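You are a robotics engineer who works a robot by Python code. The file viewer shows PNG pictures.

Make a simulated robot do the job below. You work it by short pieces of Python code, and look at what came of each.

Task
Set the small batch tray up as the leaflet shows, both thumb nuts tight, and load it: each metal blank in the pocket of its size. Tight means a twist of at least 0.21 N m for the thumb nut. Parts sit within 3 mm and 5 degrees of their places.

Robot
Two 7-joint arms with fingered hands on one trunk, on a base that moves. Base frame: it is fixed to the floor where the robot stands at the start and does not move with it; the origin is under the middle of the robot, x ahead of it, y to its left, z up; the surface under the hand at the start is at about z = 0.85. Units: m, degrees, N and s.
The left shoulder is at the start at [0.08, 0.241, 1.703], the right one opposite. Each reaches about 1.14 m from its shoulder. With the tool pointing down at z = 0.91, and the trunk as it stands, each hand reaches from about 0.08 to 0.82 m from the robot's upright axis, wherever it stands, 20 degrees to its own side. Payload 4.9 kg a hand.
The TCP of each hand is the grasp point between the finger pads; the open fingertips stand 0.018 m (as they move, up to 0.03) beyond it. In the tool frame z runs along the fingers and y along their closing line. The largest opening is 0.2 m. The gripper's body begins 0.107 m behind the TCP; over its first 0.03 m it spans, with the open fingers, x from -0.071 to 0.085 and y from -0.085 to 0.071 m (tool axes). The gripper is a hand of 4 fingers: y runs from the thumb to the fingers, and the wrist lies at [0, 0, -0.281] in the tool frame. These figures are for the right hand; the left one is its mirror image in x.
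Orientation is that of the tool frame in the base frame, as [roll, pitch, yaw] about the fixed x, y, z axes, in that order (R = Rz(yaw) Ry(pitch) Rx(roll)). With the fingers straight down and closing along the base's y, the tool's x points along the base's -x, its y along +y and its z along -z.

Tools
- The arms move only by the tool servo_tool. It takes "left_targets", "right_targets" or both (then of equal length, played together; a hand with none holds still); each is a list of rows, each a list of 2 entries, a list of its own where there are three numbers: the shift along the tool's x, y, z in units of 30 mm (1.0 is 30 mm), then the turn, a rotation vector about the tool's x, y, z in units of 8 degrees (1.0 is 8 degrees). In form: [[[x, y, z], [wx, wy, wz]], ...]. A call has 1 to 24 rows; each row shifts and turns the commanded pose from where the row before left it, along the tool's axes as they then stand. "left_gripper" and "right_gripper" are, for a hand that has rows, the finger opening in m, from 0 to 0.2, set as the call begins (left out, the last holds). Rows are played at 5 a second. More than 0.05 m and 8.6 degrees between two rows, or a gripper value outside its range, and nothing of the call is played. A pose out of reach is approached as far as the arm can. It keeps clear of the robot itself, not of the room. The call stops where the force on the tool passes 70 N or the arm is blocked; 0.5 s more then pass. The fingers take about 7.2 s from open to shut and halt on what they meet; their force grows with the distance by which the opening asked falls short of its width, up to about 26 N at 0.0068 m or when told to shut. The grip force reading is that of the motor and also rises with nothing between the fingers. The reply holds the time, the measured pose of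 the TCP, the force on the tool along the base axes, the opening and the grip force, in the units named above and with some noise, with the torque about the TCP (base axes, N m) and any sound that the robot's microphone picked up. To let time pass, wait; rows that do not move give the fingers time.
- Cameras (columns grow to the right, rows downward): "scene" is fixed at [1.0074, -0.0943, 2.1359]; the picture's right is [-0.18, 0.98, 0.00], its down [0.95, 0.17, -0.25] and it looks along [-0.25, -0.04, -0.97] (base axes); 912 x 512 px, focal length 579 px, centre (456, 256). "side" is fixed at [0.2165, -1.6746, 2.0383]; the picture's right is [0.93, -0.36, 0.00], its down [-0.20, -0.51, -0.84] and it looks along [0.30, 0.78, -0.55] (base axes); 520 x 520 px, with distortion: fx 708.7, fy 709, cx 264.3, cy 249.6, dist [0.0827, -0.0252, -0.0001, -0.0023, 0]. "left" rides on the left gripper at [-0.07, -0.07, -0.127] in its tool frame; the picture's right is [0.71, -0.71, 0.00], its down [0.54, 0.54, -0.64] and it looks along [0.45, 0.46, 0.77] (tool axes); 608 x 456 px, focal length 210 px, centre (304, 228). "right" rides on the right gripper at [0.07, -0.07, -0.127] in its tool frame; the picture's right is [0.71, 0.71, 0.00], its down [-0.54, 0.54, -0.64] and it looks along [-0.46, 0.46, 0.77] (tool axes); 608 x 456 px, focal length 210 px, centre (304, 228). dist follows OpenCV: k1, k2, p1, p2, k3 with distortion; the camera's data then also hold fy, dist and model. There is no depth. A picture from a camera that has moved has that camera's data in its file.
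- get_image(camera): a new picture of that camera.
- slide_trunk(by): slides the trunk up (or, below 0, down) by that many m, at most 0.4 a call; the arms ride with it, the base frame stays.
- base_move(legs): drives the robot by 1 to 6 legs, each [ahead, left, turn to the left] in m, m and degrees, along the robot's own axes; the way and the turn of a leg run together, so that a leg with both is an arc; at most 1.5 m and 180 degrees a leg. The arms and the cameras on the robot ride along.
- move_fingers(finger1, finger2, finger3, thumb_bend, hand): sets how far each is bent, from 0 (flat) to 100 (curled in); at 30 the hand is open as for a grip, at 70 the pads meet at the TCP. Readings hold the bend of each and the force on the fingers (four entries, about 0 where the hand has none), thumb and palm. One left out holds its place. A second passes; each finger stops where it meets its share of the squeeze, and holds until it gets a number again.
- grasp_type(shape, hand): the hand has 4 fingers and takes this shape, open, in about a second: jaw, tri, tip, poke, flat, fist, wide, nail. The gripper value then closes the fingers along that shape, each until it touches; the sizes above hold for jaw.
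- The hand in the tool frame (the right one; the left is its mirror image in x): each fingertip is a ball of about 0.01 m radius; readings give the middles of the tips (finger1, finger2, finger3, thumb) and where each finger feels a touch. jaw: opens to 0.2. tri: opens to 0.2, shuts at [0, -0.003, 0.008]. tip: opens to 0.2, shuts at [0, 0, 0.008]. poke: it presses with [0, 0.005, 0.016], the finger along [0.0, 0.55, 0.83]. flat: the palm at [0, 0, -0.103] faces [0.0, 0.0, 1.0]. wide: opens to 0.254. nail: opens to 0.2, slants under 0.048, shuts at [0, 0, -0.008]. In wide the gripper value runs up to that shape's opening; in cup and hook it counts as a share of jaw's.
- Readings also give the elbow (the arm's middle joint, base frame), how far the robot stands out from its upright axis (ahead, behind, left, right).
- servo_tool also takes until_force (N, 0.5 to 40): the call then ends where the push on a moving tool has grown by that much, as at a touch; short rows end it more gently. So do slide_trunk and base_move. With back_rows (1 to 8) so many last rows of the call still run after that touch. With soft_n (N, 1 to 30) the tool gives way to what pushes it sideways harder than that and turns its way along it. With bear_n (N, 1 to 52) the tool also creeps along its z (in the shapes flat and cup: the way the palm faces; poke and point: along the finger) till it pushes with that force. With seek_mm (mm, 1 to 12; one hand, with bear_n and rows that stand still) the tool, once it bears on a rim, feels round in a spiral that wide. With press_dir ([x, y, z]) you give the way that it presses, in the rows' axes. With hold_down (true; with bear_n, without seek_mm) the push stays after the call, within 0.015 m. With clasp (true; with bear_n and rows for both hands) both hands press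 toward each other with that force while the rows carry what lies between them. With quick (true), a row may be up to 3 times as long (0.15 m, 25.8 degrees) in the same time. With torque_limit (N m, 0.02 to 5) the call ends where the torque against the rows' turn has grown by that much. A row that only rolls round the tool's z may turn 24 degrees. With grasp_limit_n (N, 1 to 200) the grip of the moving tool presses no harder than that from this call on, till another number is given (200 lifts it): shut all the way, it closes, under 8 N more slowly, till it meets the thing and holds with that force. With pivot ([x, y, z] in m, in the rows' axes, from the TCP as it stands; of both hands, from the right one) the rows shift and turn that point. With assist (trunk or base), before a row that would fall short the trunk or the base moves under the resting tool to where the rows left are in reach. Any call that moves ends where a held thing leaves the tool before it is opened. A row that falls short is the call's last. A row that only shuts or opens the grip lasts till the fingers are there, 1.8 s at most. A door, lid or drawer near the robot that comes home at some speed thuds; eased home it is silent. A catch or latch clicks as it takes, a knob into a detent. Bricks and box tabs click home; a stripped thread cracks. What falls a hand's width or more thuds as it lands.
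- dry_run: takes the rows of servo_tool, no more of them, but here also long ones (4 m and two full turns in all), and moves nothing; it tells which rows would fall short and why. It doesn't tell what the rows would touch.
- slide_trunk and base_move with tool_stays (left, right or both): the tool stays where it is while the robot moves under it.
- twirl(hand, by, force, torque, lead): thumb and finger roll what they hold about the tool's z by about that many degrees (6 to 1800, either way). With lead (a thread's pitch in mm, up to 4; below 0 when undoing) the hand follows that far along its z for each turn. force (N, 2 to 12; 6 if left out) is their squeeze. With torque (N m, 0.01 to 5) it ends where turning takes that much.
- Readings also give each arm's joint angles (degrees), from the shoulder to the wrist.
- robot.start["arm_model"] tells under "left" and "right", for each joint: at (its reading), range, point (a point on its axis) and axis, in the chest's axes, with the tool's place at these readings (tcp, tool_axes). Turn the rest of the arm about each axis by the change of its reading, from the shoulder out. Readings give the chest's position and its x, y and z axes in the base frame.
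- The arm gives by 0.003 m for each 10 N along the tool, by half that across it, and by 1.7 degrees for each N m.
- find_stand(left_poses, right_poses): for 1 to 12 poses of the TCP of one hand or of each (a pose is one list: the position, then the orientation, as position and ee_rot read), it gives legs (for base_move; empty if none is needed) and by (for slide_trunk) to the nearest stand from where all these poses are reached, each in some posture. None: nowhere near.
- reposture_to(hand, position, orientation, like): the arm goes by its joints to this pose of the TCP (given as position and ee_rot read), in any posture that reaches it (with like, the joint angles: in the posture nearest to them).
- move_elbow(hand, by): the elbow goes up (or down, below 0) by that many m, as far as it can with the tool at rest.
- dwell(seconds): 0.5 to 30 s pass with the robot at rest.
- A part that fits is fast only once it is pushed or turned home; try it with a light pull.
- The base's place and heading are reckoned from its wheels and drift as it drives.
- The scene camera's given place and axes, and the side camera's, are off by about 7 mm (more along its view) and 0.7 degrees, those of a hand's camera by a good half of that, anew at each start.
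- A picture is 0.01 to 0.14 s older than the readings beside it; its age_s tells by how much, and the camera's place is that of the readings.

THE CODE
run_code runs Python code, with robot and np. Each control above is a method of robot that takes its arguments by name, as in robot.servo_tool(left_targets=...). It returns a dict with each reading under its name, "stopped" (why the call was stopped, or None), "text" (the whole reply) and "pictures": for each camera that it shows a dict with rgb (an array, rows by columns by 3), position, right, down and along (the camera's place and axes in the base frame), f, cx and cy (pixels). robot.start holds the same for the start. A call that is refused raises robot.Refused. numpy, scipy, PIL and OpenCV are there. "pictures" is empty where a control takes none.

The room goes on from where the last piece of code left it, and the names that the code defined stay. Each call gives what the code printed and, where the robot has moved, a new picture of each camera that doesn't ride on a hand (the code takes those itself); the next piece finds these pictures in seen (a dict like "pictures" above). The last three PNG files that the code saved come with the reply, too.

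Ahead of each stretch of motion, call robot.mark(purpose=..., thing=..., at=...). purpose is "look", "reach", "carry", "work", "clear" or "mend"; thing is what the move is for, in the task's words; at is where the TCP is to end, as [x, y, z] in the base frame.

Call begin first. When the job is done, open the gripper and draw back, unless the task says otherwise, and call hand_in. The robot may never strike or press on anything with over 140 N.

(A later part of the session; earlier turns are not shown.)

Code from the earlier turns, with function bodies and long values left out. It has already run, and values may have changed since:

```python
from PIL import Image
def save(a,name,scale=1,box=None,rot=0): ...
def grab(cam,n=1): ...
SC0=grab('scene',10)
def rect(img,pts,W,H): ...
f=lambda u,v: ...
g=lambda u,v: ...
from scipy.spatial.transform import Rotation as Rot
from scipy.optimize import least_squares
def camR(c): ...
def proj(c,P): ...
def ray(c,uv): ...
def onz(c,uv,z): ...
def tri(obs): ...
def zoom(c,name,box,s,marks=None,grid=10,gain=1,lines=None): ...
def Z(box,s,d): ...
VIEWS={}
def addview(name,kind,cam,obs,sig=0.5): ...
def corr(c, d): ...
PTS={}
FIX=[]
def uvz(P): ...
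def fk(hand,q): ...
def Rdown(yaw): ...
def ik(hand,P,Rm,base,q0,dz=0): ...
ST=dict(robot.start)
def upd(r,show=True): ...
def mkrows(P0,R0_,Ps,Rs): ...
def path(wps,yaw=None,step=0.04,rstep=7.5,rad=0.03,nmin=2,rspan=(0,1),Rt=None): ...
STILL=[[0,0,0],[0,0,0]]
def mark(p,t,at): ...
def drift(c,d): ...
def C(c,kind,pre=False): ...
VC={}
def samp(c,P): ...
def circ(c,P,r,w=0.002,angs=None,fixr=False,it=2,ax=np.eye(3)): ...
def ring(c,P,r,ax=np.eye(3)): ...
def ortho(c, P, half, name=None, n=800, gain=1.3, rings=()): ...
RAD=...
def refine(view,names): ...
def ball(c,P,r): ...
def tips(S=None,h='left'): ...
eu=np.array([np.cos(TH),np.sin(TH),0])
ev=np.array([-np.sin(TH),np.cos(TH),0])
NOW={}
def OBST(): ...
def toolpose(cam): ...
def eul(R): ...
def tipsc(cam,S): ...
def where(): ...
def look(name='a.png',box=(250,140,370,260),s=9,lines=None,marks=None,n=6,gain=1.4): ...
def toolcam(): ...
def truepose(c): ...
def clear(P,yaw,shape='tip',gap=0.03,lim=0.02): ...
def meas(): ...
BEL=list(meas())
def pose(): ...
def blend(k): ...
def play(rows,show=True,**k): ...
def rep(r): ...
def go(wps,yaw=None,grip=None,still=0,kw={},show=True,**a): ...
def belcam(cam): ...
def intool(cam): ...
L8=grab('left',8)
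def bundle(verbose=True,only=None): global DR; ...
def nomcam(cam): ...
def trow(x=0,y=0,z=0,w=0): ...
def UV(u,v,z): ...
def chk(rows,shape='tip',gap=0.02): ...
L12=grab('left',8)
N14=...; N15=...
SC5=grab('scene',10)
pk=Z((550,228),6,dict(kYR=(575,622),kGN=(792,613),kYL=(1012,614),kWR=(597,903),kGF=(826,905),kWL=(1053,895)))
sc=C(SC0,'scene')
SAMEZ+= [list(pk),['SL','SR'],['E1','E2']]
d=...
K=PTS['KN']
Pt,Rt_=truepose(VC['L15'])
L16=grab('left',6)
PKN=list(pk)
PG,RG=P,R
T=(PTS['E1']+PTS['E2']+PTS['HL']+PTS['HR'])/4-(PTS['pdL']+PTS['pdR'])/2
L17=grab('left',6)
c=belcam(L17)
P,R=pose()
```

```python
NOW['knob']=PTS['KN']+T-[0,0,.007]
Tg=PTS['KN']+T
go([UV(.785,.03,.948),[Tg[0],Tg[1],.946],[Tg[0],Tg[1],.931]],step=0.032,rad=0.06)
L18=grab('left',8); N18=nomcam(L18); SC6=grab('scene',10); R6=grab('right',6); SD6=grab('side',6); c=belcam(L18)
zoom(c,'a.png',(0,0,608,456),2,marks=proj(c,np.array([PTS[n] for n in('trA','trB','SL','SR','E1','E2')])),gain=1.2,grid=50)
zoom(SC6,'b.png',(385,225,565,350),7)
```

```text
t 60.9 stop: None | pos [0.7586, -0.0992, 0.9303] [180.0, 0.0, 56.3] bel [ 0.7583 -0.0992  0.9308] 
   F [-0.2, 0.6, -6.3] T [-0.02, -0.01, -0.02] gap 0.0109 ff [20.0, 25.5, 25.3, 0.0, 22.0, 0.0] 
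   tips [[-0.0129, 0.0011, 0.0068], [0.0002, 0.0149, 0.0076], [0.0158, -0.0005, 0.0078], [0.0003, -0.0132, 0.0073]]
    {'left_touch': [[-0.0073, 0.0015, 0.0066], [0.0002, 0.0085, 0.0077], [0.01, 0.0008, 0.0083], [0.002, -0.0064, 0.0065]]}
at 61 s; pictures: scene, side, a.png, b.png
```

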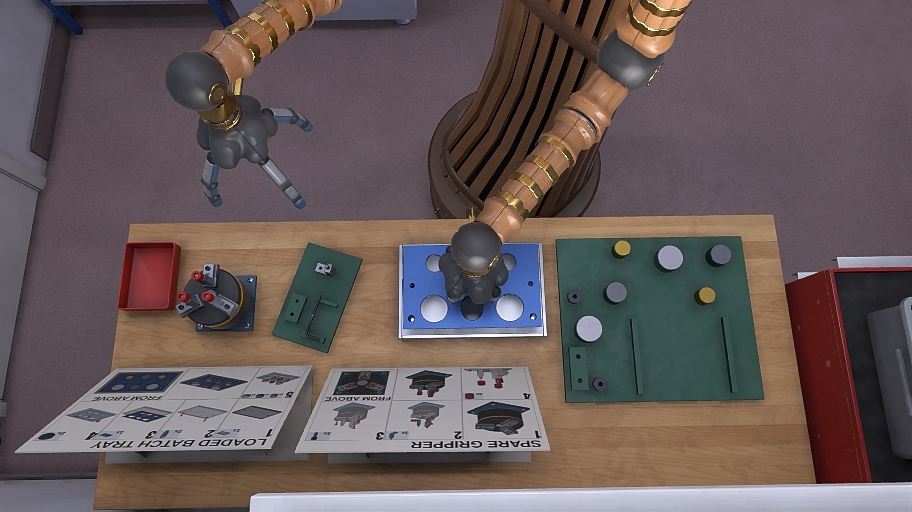

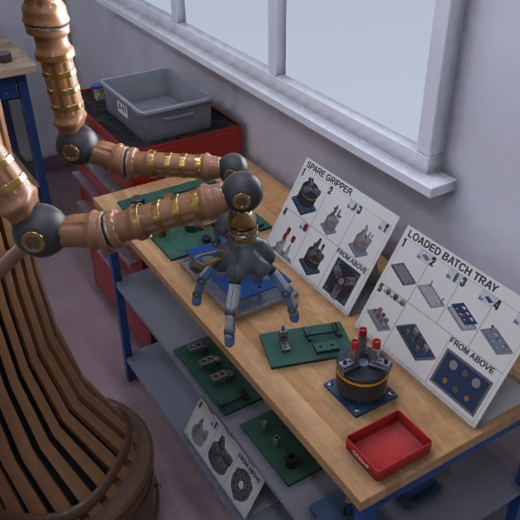

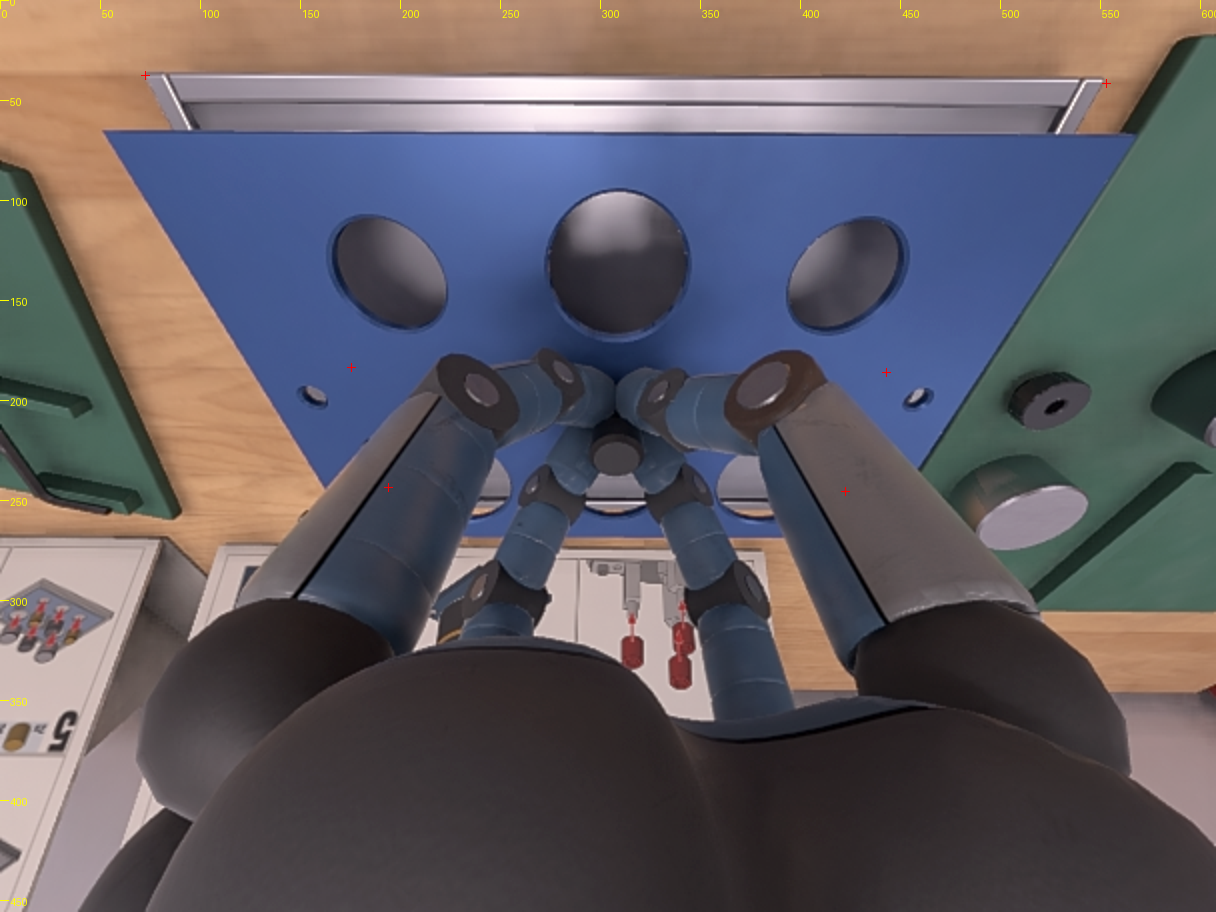

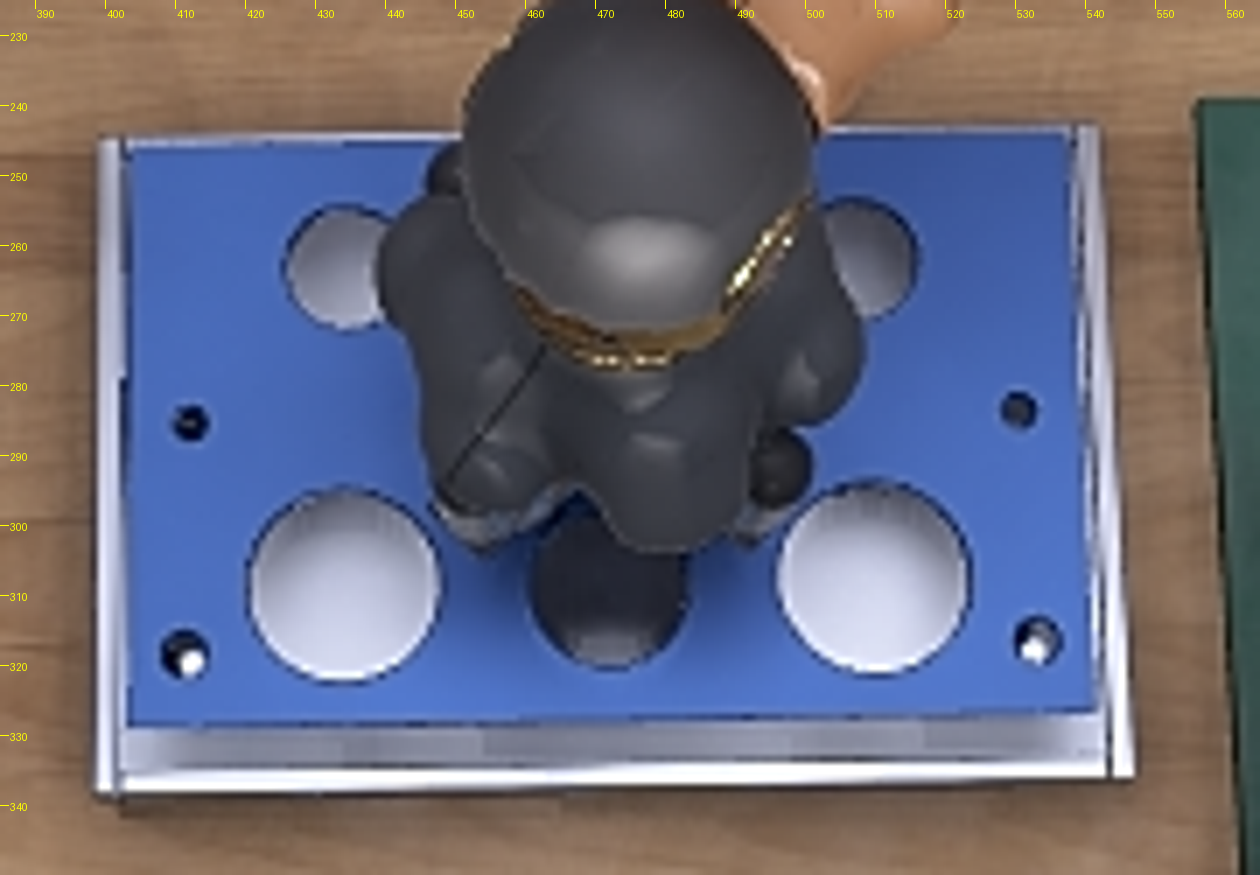

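```python
def tile(cam,pts,name,h=12,s=12,gain=1.3):
    ims=[]
    for u,v in pts:
        zoom(cam,'_t.png',(int(u)-h,int(v)-h,int(u)+h,int(v)+h),s,grid=5,gain=gain); ims.append(Image.open('_t.png').copy())
    import os; os.remove('_t.png')
    w=2*h*s; o=Image.new('RGB',(w*4,w*((len(ims)+3)//4)))
    for i,im in enumerate(ims): o.paste(im,(w*(i%4),w*(i//4)))
    o.save(name)
TP=[(74,37),(552,39),(52,65),(569,67),(157,198),(459,199),(527,202),(308,227)]
tile(L18,TP,'a.png')
tile(L16,[(57,64),(567,67),(157,197),(460,199)],'b.png')
zoom(R6,'c.png',(380,160,608,280),5,gain=1.3)
```

```text
at 61 s; pictures: a.png, b.png, c.png
```

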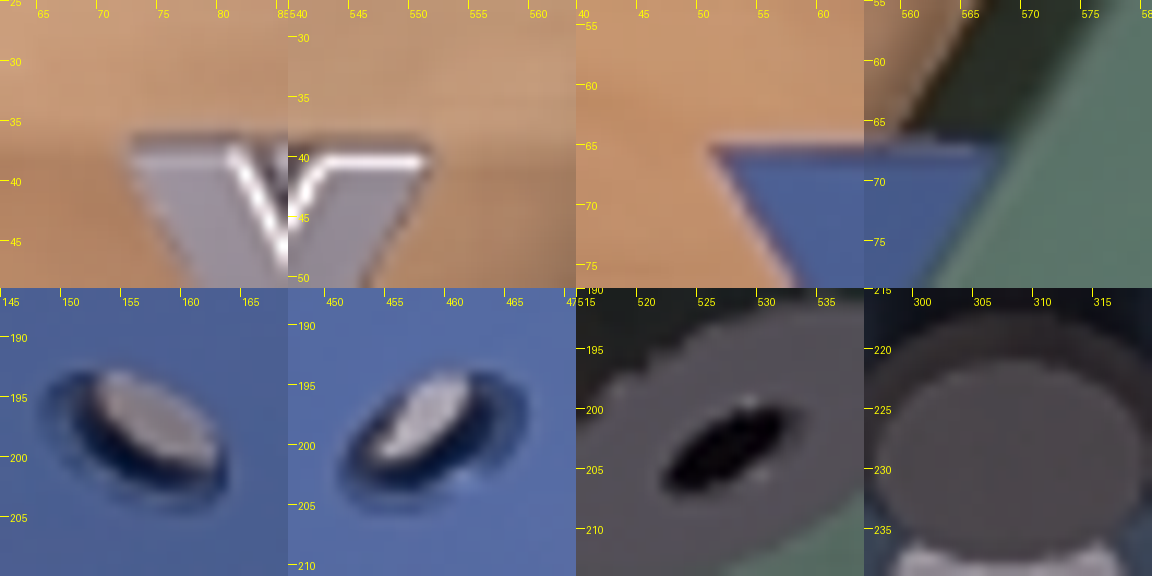

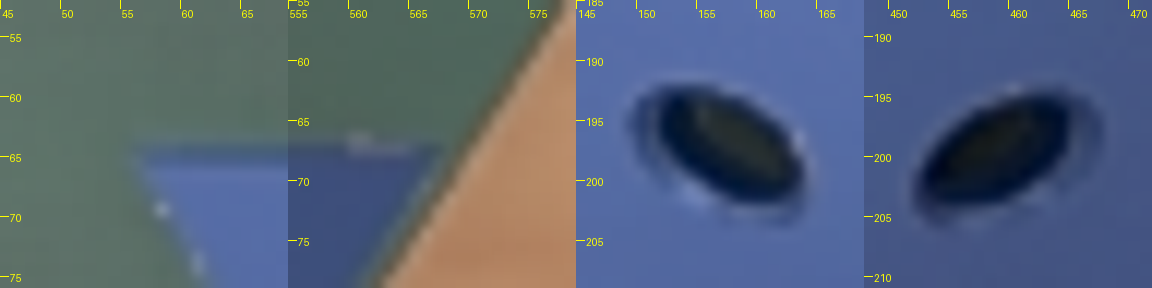

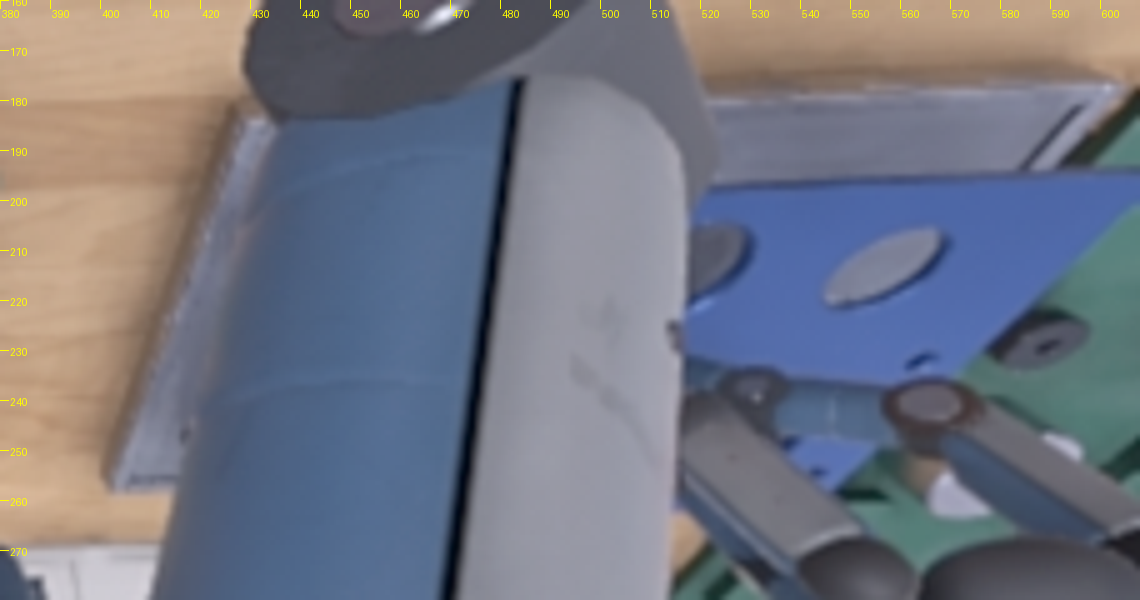

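```python
def pnp(c,obs,pts=None,sp=0.0008,sr=0.12,sig=0.4):
    pts=pts or PTS; X=np.array([pts[n] for n in obs]); U=np.array(list(obs.values()),float)
    s=least_squares(lambda d:np.r_[((proj(corr(c,d),X)-U)/sig).ravel(),d[:3]/sp,d[3:]/np.radians(sr)],np.zeros(6),x_scale=1e-3,loss='soft_l1',f_scale=2)
    o=corr(c,s.x); print('pnp',(s.x[:3]*1000).round(1),np.degrees(s.x[3:]).round(2),'res',(proj(o,X)-U).round(1).tolist()); return o
def cobs(c,P,r,w=.003,**k): return proj(c,circ(c,P,r,w,**k)[0])[0]
c=belcam(L18)
c18=pnp(c,dict(trA=(72.5,37.8),trB=(552,40),N1=(527.4,203.7),W2=cobs(c,PTS['W2'],.0265)))
PLN=['plA','plB','plC','plD','psR','psL','pdR','pdL','KN']+PKN
O0=np.r_[PTS['KN'][:2],0.8785]; PL={n:PTS[n]-O0 for n in PLN}
sc=C(SC6,'scene')
oS=Z((385,225),7,dict(psR=(191,424),psL=(1019,410),pdR=(185,654),pdL=(1038,641),plD=(128,725),plC=(1095,712),plA=(133,150),plB=(1068,134)))
oL=dict(plA=(51.3,66.3),plB=(568.2,68),psR=(156.3,199.0),psL=(459,199.9),KN=(308,229.3))
O1=np.r_[Tg[:2],0.9075]
for n in('kWR','kWL'): oS[n]=cobs(sc,O1+PL[n],RAD[n])
for n in('kYR','kYL','kGN'): oL[n]=cobs(c18,O1+PL[n],RAD[n])
def platefit(views,O1):
    def f(x):
        R=Rot.from_rotvec(x[3:]).as_matrix()
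        return np.concatenate([((proj(c,np.array([O1+x[:3]+R@PL[n] for n in o]))-np.array(list(o.values())))/s).ravel() for c,o,s in views])
    s=least_squares(f,np.zeros(6),x_scale=1e-3,loss='soft_l1'); R=Rot.from_rotvec(s.x[3:]).as_matrix()
    print('origin',O1+s.x[:3],'rot(u,v,z)',np.degrees(uvz(s.x[3:])).round(2),'rms',np.sqrt((s.fun**2).mean()).round(2))
    W={n:O1+s.x[:3]+R@PL[n] for n in PL}
    for a,b in(('pdL','E1'),('pdR','E2'),('psL','SL'),('psR','SR')): print('   ',a,(uvz(W[a]-PTS[b])*1000).round(1))
    return O1+s.x[:3],R,W
platefit([(c18,oL,.5)],O1); Op,Rp,W=platefit([(c18,oL,.5),(sc,oS,.2)],O1)
print(truepose(c18)[0],eul(truepose(c18)[1]))
```

```text
pnp [ 0.5  0.5 -0.2] [-0.02 -0.05  0.13] res [[-0.1, -0.1], [-0.0, 0.4], [0.6, -0.1], [-0.2, -0.1]]
origin [ 0.7592 -0.0992  0.9094] rot(u,v,z) [-0.15  0.71 -0.05] rms 0.98
    pdL [-1.3 -1.9 19.1]
    pdR [-2.2 -1.3 19.7]
    psL [-2.1 -1.7 29.4]
    psR [-1.6 -0.9 30. ]
origin [ 0.7595 -0.0987  0.9086] rot(u,v,z) [-0.31  1.4  -0.05] rms 1.68
    pdL [-0.9 -1.4 17.1]
    pdR [-1.8 -0.8 18.5]
    psL [-1.6 -1.2 28.3]
    psR [-1.1 -0.4 29.6]
[ 0.7585 -0.0988  0.9313] [-179.97   -0.07   56.14]
at 61 s; pictures: none, as the robot has not moved
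```

```python
P,R=pose(); R1=Rot.from_rotvec(-np.radians(0.8)*ev+np.radians(0.2)*eu).as_matrix()@R
sh=0.001*eu+0.001*ev
Rm=Rot.from_matrix([R,R1]).mean().as_matrix()
zs=[.004,.008]+list(.008+.0027*np.arange(1,14))
Ps=[P+sh*min(1,(i+1)/2)-[0,0,z] for i,z in enumerate(zs)]; Rs=[Rm]+[R1]*(len(zs)-1)
r=play(mkrows(P,R,Ps,Rs),until_force=8)
L19=grab('left',8); SC7=grab('scene',8); c=belcam(L19)
zoom(c,'a.png',(0,0,608,456),2,marks=proj(c,np.array([PTS[n] for n in('trA','trB','SL','SR','E1','E2')])),gain=1.2,grid=50)
zoom(SC7,'b.png',(385,225,565,350),7)
```

```text
t 64.5 stop: stopped in row 15 (left hand): the force on the tool changed by as much as was asked; the commanded pose now lies on the row's line, as far along as the tool got | pos [0.7593, -0.0979, 0.8948] [179.5, -0.7, 55.8] bel [ 0.7601 -0.0977  0.8949] 
   F [0.4, 0.8, -7.3] T [0.03, -0.02, -0.03] gap 0.0107 ff [20.0, 26.0, 25.7, 0.0, 22.8, 0.1] 
   tips [[-0.0129, 0.0011, 0.0068], [0.0002, 0.0149, 0.0076], [0.0158, -0.0005, 0.0078], [0.0003, -0.0132, 0.0073]]
    {'left_touch': [[-0.0071, 0.0009, 0.0061], [0.001, 0.0094, 0.0081], [0.0089, 0.0008, 0.0082], [0.0011, -0.0063, 0.0069]], 'stopped in row 15 (left hand)': "the force on the tool changed by as much as was asked; the commanded pose now lies on the row's line, as far along as the tool got"}
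at 65 s; pictures: scene, side, a.png, b.png
```

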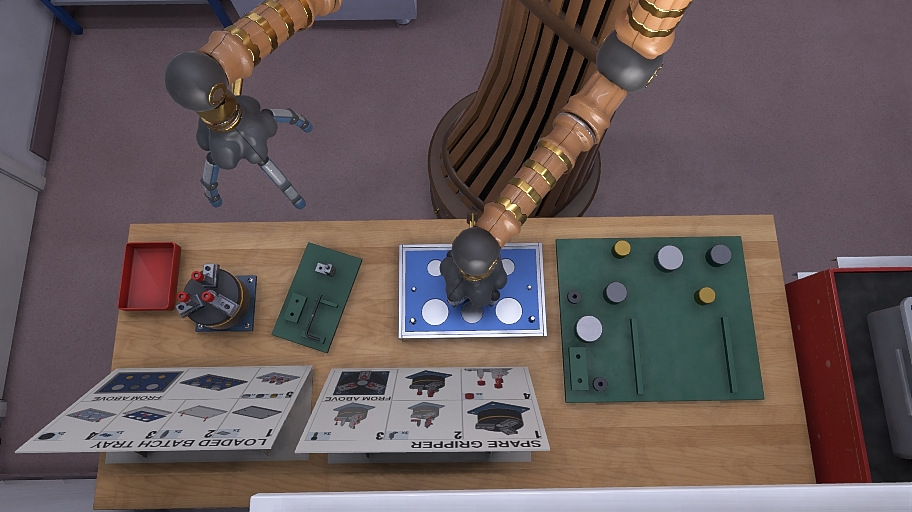

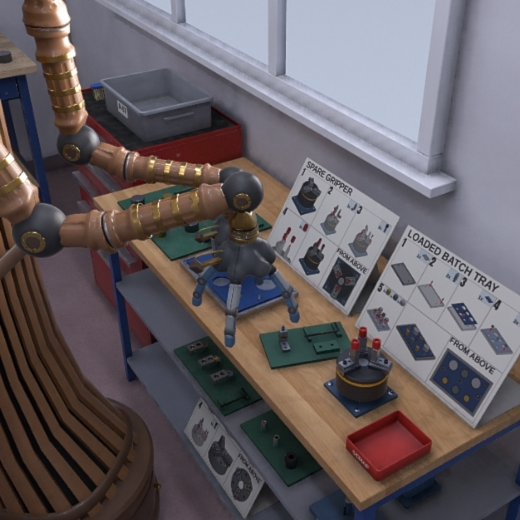

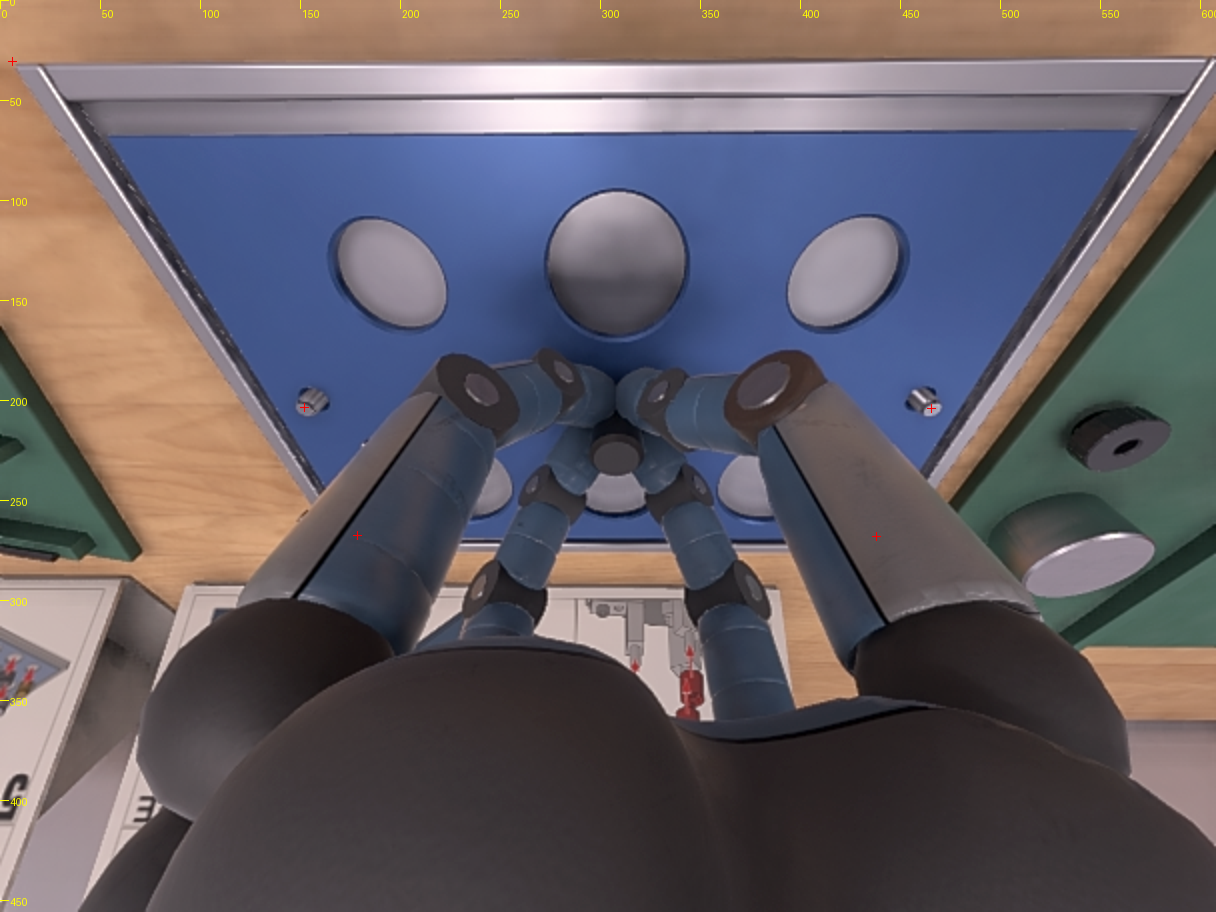

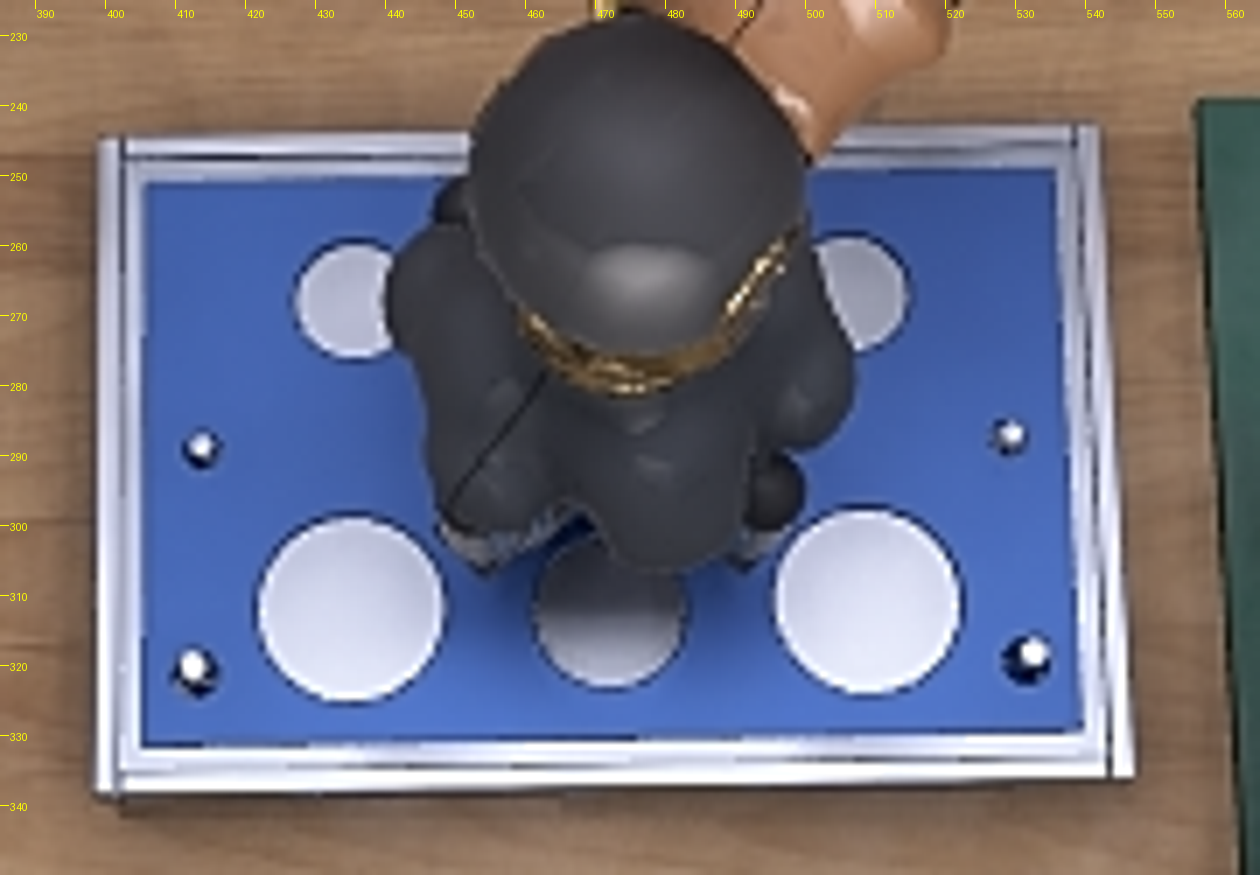

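```python
P,R=pose(); mark('work','pocket plate',P-[0,0,.001])
r=play([STILL]*6,bear_n=18)
```

```text
t 66.2 stop: None | pos [0.759, -0.0974, 0.8936] [179.2, -0.7, 55.9] bel [ 0.759  -0.0974  0.8937] 
   F [-2.4, 1.4, 12.6] T [0.05, -0.02, 0.04] gap 0.0107 ff [21.8, 27.6, 27.9, 0.1, 25.8, 0.0] 
   tips [[-0.0129, 0.0011, 0.0068], [0.0002, 0.0149, 0.0076], [0.0158, -0.0005, 0.0078], [0.0003, -0.0132, 0.0073]]
    {'left_mean force': [-2.71, 0.82, 10.26], 'left_touch': [[-0.0066, 0.0013, 0.007], [0.0008, 0.0084, 0.0068], [0.0088, 0.0011, 0.0081], [0.0016, -0.0067, 0.0062]]}
at 66 s; pictures: scene, side
```

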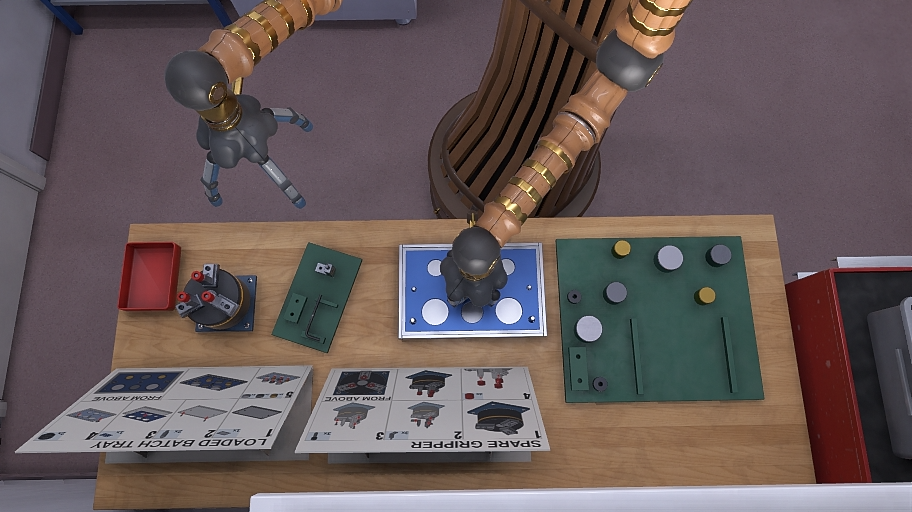

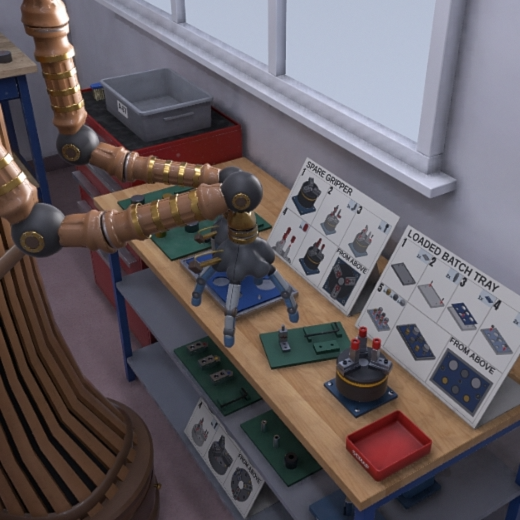

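```python
P,R=pose(); mark('clear','pocket plate',P+[0,0,.04])
play([trow(z=-.003),trow(z=-.003),STILL],left_gripper=0.042)
N=PTS['N1']; mark('reach','thumb nut',[N[0],N[1],0.880]); P,R=pose()
go([np.r_[P[:2],.942],[N[0],N[1]-.02,.935],[N[0],N[1],.915]],146,step=0.03,rstep=8,rad=0.02,rspan=(0.08,1))
print(ST['left_joint angles'],ST["left joints allow a turn about the tool's z of"])
L20=grab('left',8); N20=nomcam(L20); SC8=grab('scene',10); SD8=grab('side',6); R8=grab('right',6); c=belcam(L20); P,R=pose()
hh=circ(c,N,.0043,.002); print(hh,R.T@(hh[0]-P))
zoom(c,'a.png',(250,140,370,260),9,lines=[ring(c,hh[0],hh[1]),ring(c,hh[0],.014),ring(c,hh[0]-[0,0,.01],.014)],gain=1.6)
zoom(c,'b.png',(0,0,608,456),2,marks=proj(c,np.array([PTS[n] for n in PTS if n not in PLN])),gain=1.2,grid=50)
zoom(SC8,'c.png',(385,225,565,350),7)
```

```text
t 68.0 stop: None | pos [0.7583, -0.0972, 0.8915] [179.6, -0.6, 55.8] bel [ 0.7588 -0.0976  0.8918] 
   F [-0.7, 0.2, 0.5] T [0.0, -0.02, 0.03] gap 0.042 ff [0.0, 0.1, 0.0, 0.0, 0.1, 0.0] 
   tips [[-0.0307, 0.0, 0.0084], [-0.0005, 0.0311, 0.0076], [0.0313, -0.0001, 0.0075], [0.001, -0.0312, 0.0078]]
t 71.3 stop: None | pos [0.7369, 0.1258, 0.9158] [179.8, -0.2, 146.0] bel [0.7375 0.1255 0.9153] 
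   F [0.4, -0.5, 1.1] T [0.0, 0.02, -0.01] gap 0.0423 ff [0.0, 0.0, 0.0, 0.0, 0.0, 0.1] 
   tips [[-0.0307, 0.0, 0.0084], [-0.0005, 0.0311, 0.0076], [0.0313, -0.0001, 0.0075], [0.001, -0.0312, 0.0078]]
[28.2, -12.7, 7.7, 100.0, 1.5, -87.3, 56.7] [240.0, -120.0]
(array([0.7398, 0.1242, 0.8767]), np.float64(0.004349485294281816), np.float64(0.00014242084073595165), np.float64(1.0)) [-0.0027  0.0002  0.0386]
at 71 s; pictures: scene, side, a.png, b.png, c.png
```

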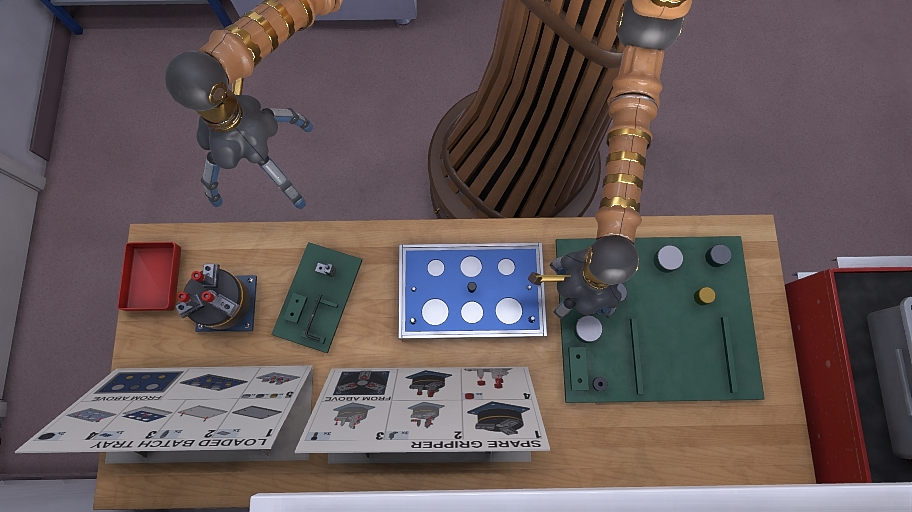

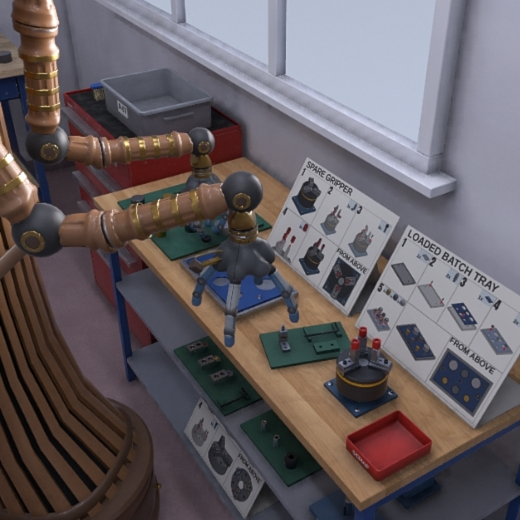

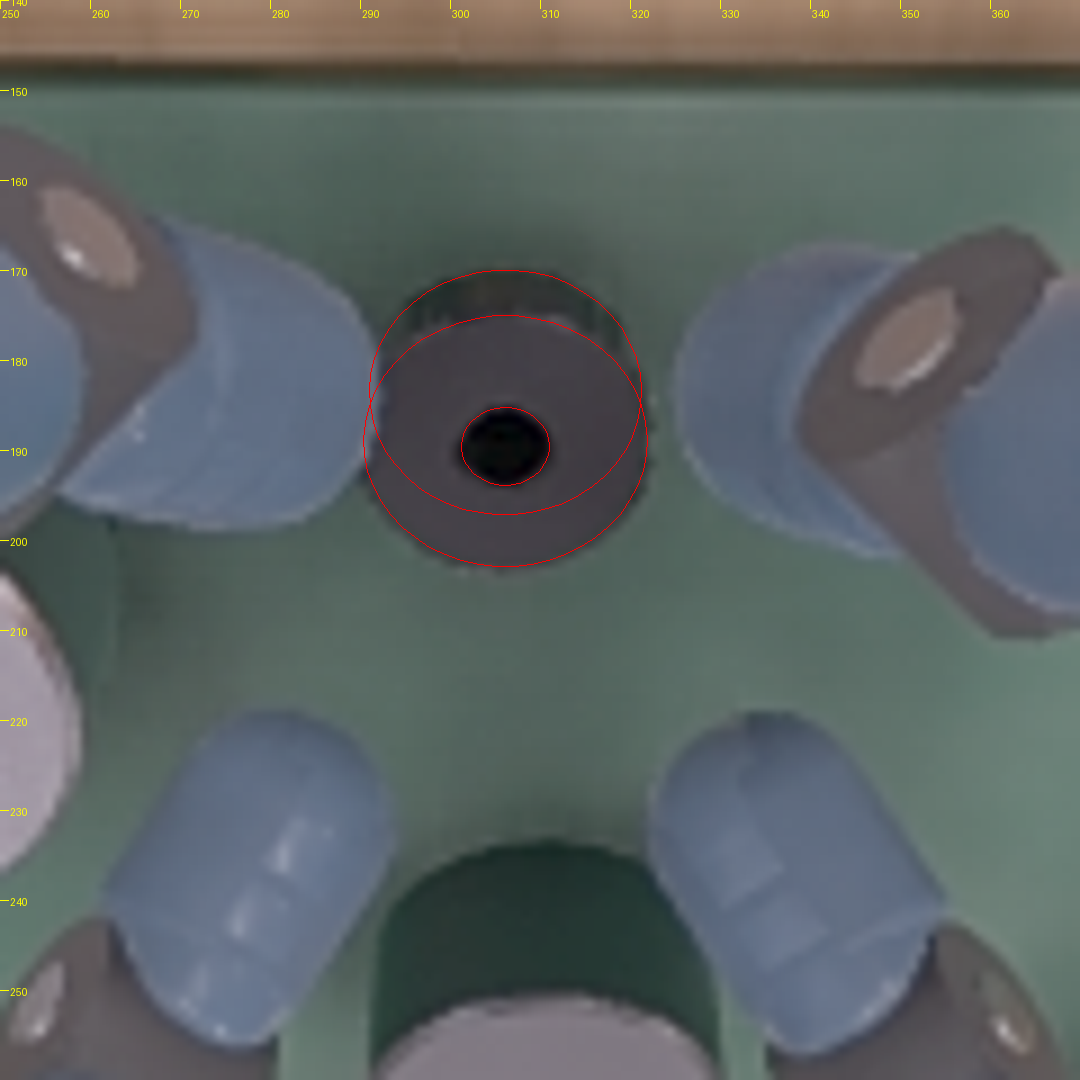

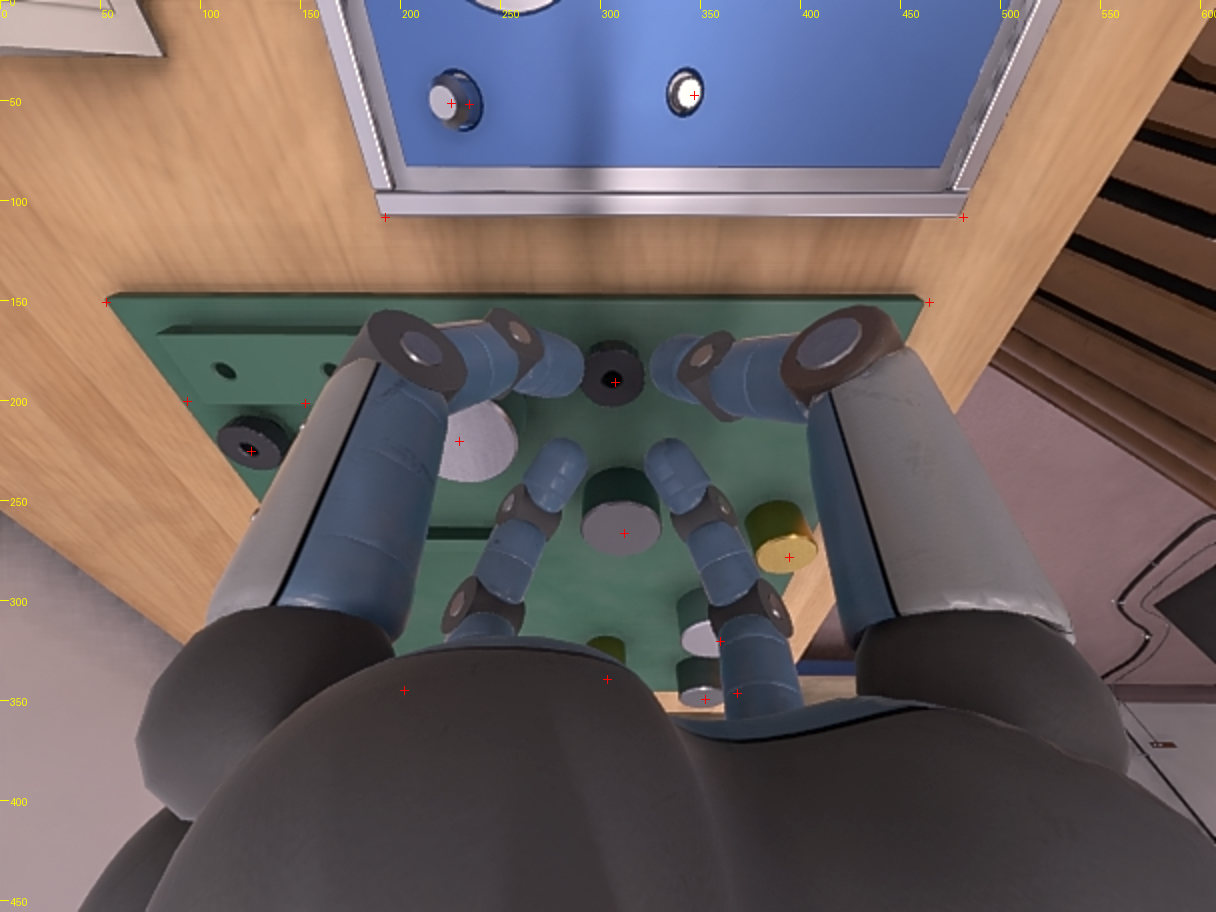

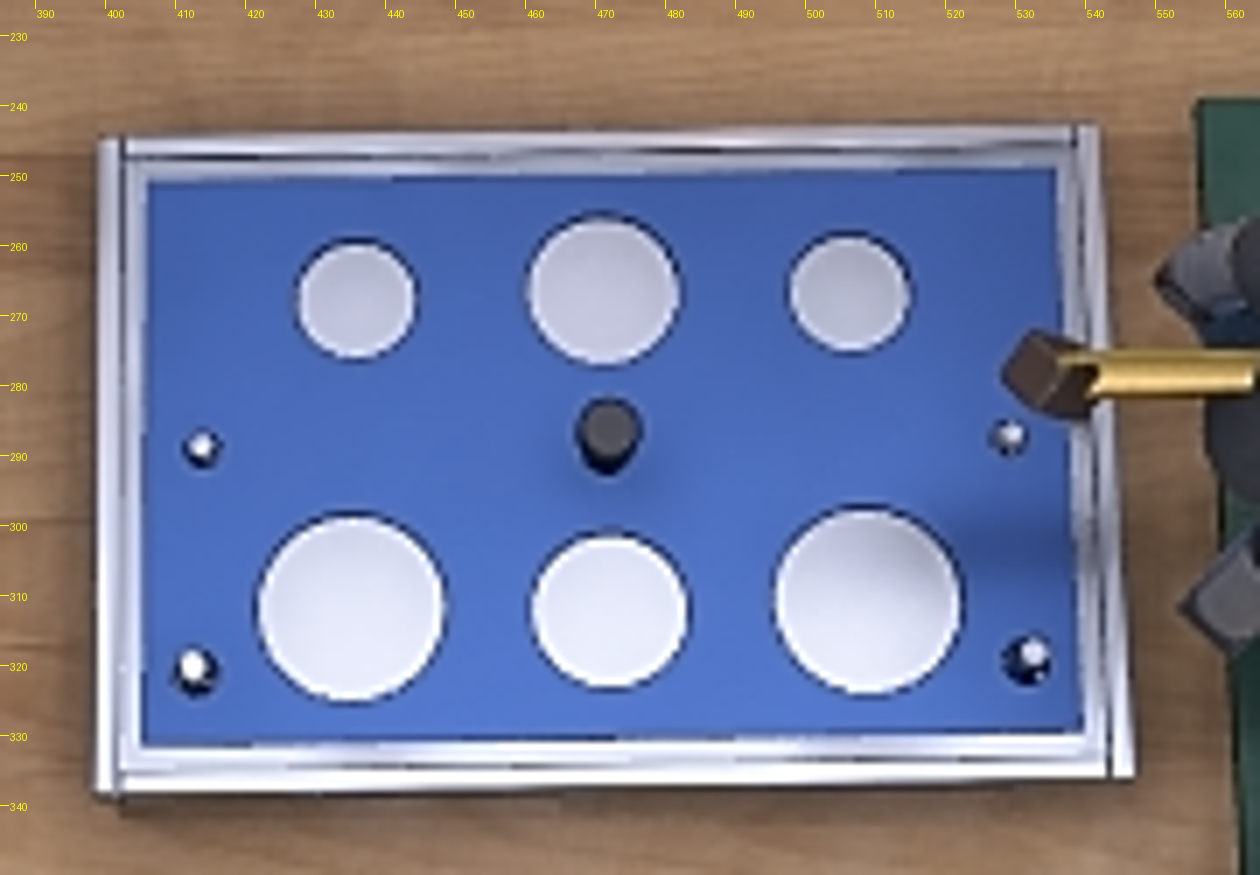

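```python
print(proj(toolcam(),np.array([[0,0,-.01],[0,0,.008],[0,0,.04]])))
c=belcam(L20)
RAD.update(E1=.0036,E2=.0036,SL=.003,SR=.003)
addview('L20','left',N20,dict(N1=proj(c,hh[0])[0],E1=np.array([221.5,51.5]),SL=np.array([344.,47.]),G2=np.array([310.5,263.5]),trC=np.array([190.,106.8]),trB=np.array([479.8,108.5])),0.3)
refine('L20',['E1','SL','G2'])
bundle(only=['N1','N2','SL','SR','E1','E2','W1','W2','G1','G2','Y1','Y2'])
print(proj(toolcam(),np.array([[0,0,-.01],[0,0,.008],[0,0,.04]])))
P,R=truepose(VC['L20']); print(P,eul(R),R.T@(PTS['N1']-P))
tile(L20,[(225,51),(343,47),(190,107),(480,108)],'a.png',h=16,s=10)
c=VC['L20']
for uv in [(202,83),(470,83.5),(78,167),(101,201.5)]: print(uv,uvz(onz(c,uv,.8715)),uvz(onz(c,uv,.870)))
print(uvz(PTS['N2']))
```

```text
[[308.9769 225.8457]
 [308.7398 211.2778]
 [308.4037 190.6303]]
L20 E1 d 7.2 e 0.04 ok 1.00 shift px [-0.2 -0.1]
L20 SL d 6.4 e 0.04 ok 1.00 shift px [ 0.7 -0.3]
L20 G2 d 45.7 e 0.51 ok 1.00 shift px [0.1 1.4]
SC0 rms 0.17 [0. 0. 0.] [0. 0. 0.] {}
R0 rms 0.32 [ 0.2 -0.   0. ] [0.03 0.02 0.05] {'D2': [-0.4, 1.2]}
SD0 rms 0.28 [0. 0. 0.] [0. 0. 0.] {'N2': [0.4, 0.8]}
L0 rms 0.21 [-0.1 -0.   0.2] [-0.01  0.01 -0.04] {}
L1 rms 0.16 [-0.1 -0.2 -0.2] [ 0.01 -0.04 -0.11] {}
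L2 rms 0.19 [ 0.2 -0.6  0.7] [0.04 0.02 0.04] {}
L3 rms 0.25 [-0.5  0.2 -0.3] [0.14 0.1  0.1 ] {'psR': [-0.1, 0.6]}
L4 rms 0.22 [ 0.2 -0.2  0. ] [ 0.07 -0.01  0.06] {'trC': [-0.6, 0.1]}
L5 rms 0.12 [-0.5  0.4  0.6] [-0.04 -0.01  0.02] {}
L8 rms 0.26 [-0.  -0.3 -0.1] [-0.07 -0.23 -0.07] {'D2': [0.3, 0.7]}
L12 rms 0.21 [-0.8  0.1 -0. ] [-0.02  0.    0.08] {}
L15 rms 0.25 [ 0.2  0.2 -0.7] [ 0.02  0.01 -0.11] {}
L14 rms 0.19 [0.8 0.2 0.1] [ 0.02 -0.08 -0.01] {}
L20 rms 0.15 [ 0.6  0.3 -0.2] [-0.18  0.08 -0.01] {}
drift [ 1.9323 -0.9444] 0.536231048269398
scene [ 3.883   3.8922 19.0848] [-0.2079 -0.0298  0.6926]
side [ 3.4454 -1.2188 -7.9689] [0.3096 0.2376 0.5525]
left [-1.8487  2.3504  2.863 ] [-0.0186 -0.4981 -0.1972]
right [ 4.4124 -0.7304  0.5   ] [0.1616 0.097  0.2285]
E1 [0.8031 0.0416 0.8891] [0.5 0.5 1.1]
E2 [ 0.8511 -0.21    0.8891] [0.8 0.8 1.1]
G1 [0.593  0.4269 0.8897] [0.9 0.9 1.1]
G2 [0.7162 0.211  0.8898] [0.5 0.6 1.1]
N1 [0.7384 0.1257 0.8764] [0.5 0.5 1.1]
N2 [0.9136 0.2017 0.8764] [0.7 0.6 1.1]
SL [0.7351 0.0264 0.8793] [0.5 0.5 1.1]
SR [ 0.7821 -0.2211  0.8793] [0.7 0.7 1.1]
W1 [0.6192 0.3187 0.8898] [0.8 0.8 1.1]
W2 [0.8044 0.1626 0.8898] [0.5 0.6 1.1]
Y1 [0.6157 0.2141 0.8891] [0.7 0.7 1.2]
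Y2 [0.6892 0.4035 0.8891] [0.7 0.9 1.2]
[[308.4159 225.539 ]
 [308.2494 210.9392]
 [308.0134 190.2516]]
[0.7366 0.1259 0.9159] [179.83  -0.24 146.08] [-0.0018  0.0008  0.0396]
(202, 83) [ 0.8192 -0.0954  0.8715] [ 0.8198 -0.0952  0.87  ]
(470, 83.5) [ 0.6397 -0.0951  0.8715] [ 0.6388 -0.095   0.87  ]
(78, 167) [ 0.9452 -0.0356  0.8715] [ 0.9469 -0.0349  0.87  ]
(101, 201.5) [ 0.9475 -0.0004  0.8715] [0.9492 0.0006 0.87  ]
[0.9353 0.0245 0.8764]
at 71 s; pictures: a.png
```

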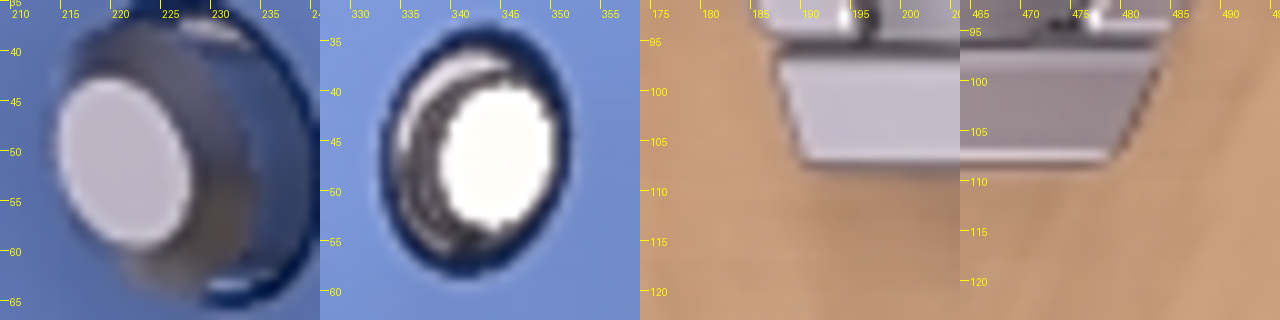

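```python
BEL[0],BEL[1]=truepose(VC['L20']); N=PTS['N1']
go([[N[0],N[1],0.8803]],146,step=0.012)
play([STILL],left_gripper=0.0,grasp_limit_n=12)
L21=look('a.png')
S=PTS['SL']; P,R=pose(); mark('carry','thumb nut',[S[0],S[1],0.898])
go([np.r_[P[:2],.928],[S[0],S[1],.927]],228,step=0.025,rstep=8,rad=0.025,rspan=(0.06,1))
print(ST['left_joint angles'],ST["left joints allow a turn about the tool's z of"])
L22=grab('left',8); N22=nomcam(L22); c=belcam(L22); P,R=pose()
for cam in (L21,L22): print('nut in tool',circ(intool(cam),[0,0,0.004],.0043,.002))
zoom(c,'b.png',(250,140,370,260),9,lines=[ring(c,S,.0032)],gain=1.5)
zoom(c,'c.png',(0,0,608,456),2,marks=proj(c,np.array([PTS[n] for n in PTS if n not in PLN])),gain=1.2,grid=50)
```

```text
t 72.8 stop: None | pos [0.7383, 0.1272, 0.881] [-179.9, -0.1, 145.9] bel [0.7383 0.126  0.8806] 
   F [-0.6, -0.2, 0.5] T [0.01, -0.02, 0.02] gap 0.0423 ff [0.0, 0.8, 0.0, 0.1, 0.1, 0.1] 
   tips [[-0.0307, 0.0, 0.0084], [-0.0005, 0.0311, 0.0076], [0.0313, -0.0001, 0.0075], [0.001, -0.0312, 0.0078]]
    {'left_touch': [None, [-0.0087, 0.0566, -0.0086], None, None]}
t 74.2 stop: None | pos [0.7386, 0.1272, 0.8811] [-179.9, 0.0, 145.9] bel [0.7384 0.1262 0.8808] 
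   F [-0.9, -0.2, 0.2] T [0.02, 0.03, 0.0] gap 0.0227 ff [6.6, 9.8, 7.7, 0.0, 9.8, 0.1] 
   tips [[-0.0218, 0.0, 0.0084], [0.0005, 0.021, 0.0093], [0.0222, -0.0004, 0.0087], [0.0009, -0.0219, 0.0084]]
    {'left_mean force': [-0.09, 0.12, 0.45], 'left_touch': [[-0.0141, -0.0001, 0.0083], [-0.0009, 0.0146, 0.0092], [0.0146, -0.0001, 0.0076], [-0.0001, -0.0153, 0.0094]]}
t 77.5 stop: None | pos [0.7364, 0.0269, 0.9266] [-179.9, 0.1, -132.0] bel [0.7356 0.0264 0.9269] 
   F [0.3, -0.1, -0.6] T [-0.01, 0.02, 0.01] gap 0.0223 ff [9.8, 13.7, 11.3, 0.1, 13.1, 0.0] 
   tips [[-0.0212, 0.0005, 0.0068], [0.0005, 0.021, 0.0093], [0.0222, -0.0004, 0.0087], [-0.0003, -0.0227, 0.008]]
    {'left_touch': [[-0.0144, 0.0004, 0.0081], [-0.0002, 0.0137, 0.0088], [0.0148, -0.0007, 0.0082], [0.0003, -0.0153, 0.0084]]}
[34.2, -11.7, -9.3, 100.7, -1.9, -88.8, 149.3] [330.0, -20.0]
nut in tool (array([-0.0005, -0.0011,  0.004 ]), np.float64(0.004343237545536755), np.float64(7.690397903127415e-05), np.float64(1.0))
nut in tool (array([-0.0002, -0.0011,  0.004 ]), np.float64(0.004108120414446032), np.float64(0.00016198596399222363), np.float64(1.0))
at 77 s; pictures: scene, side, a.png, b.png, c.png
```

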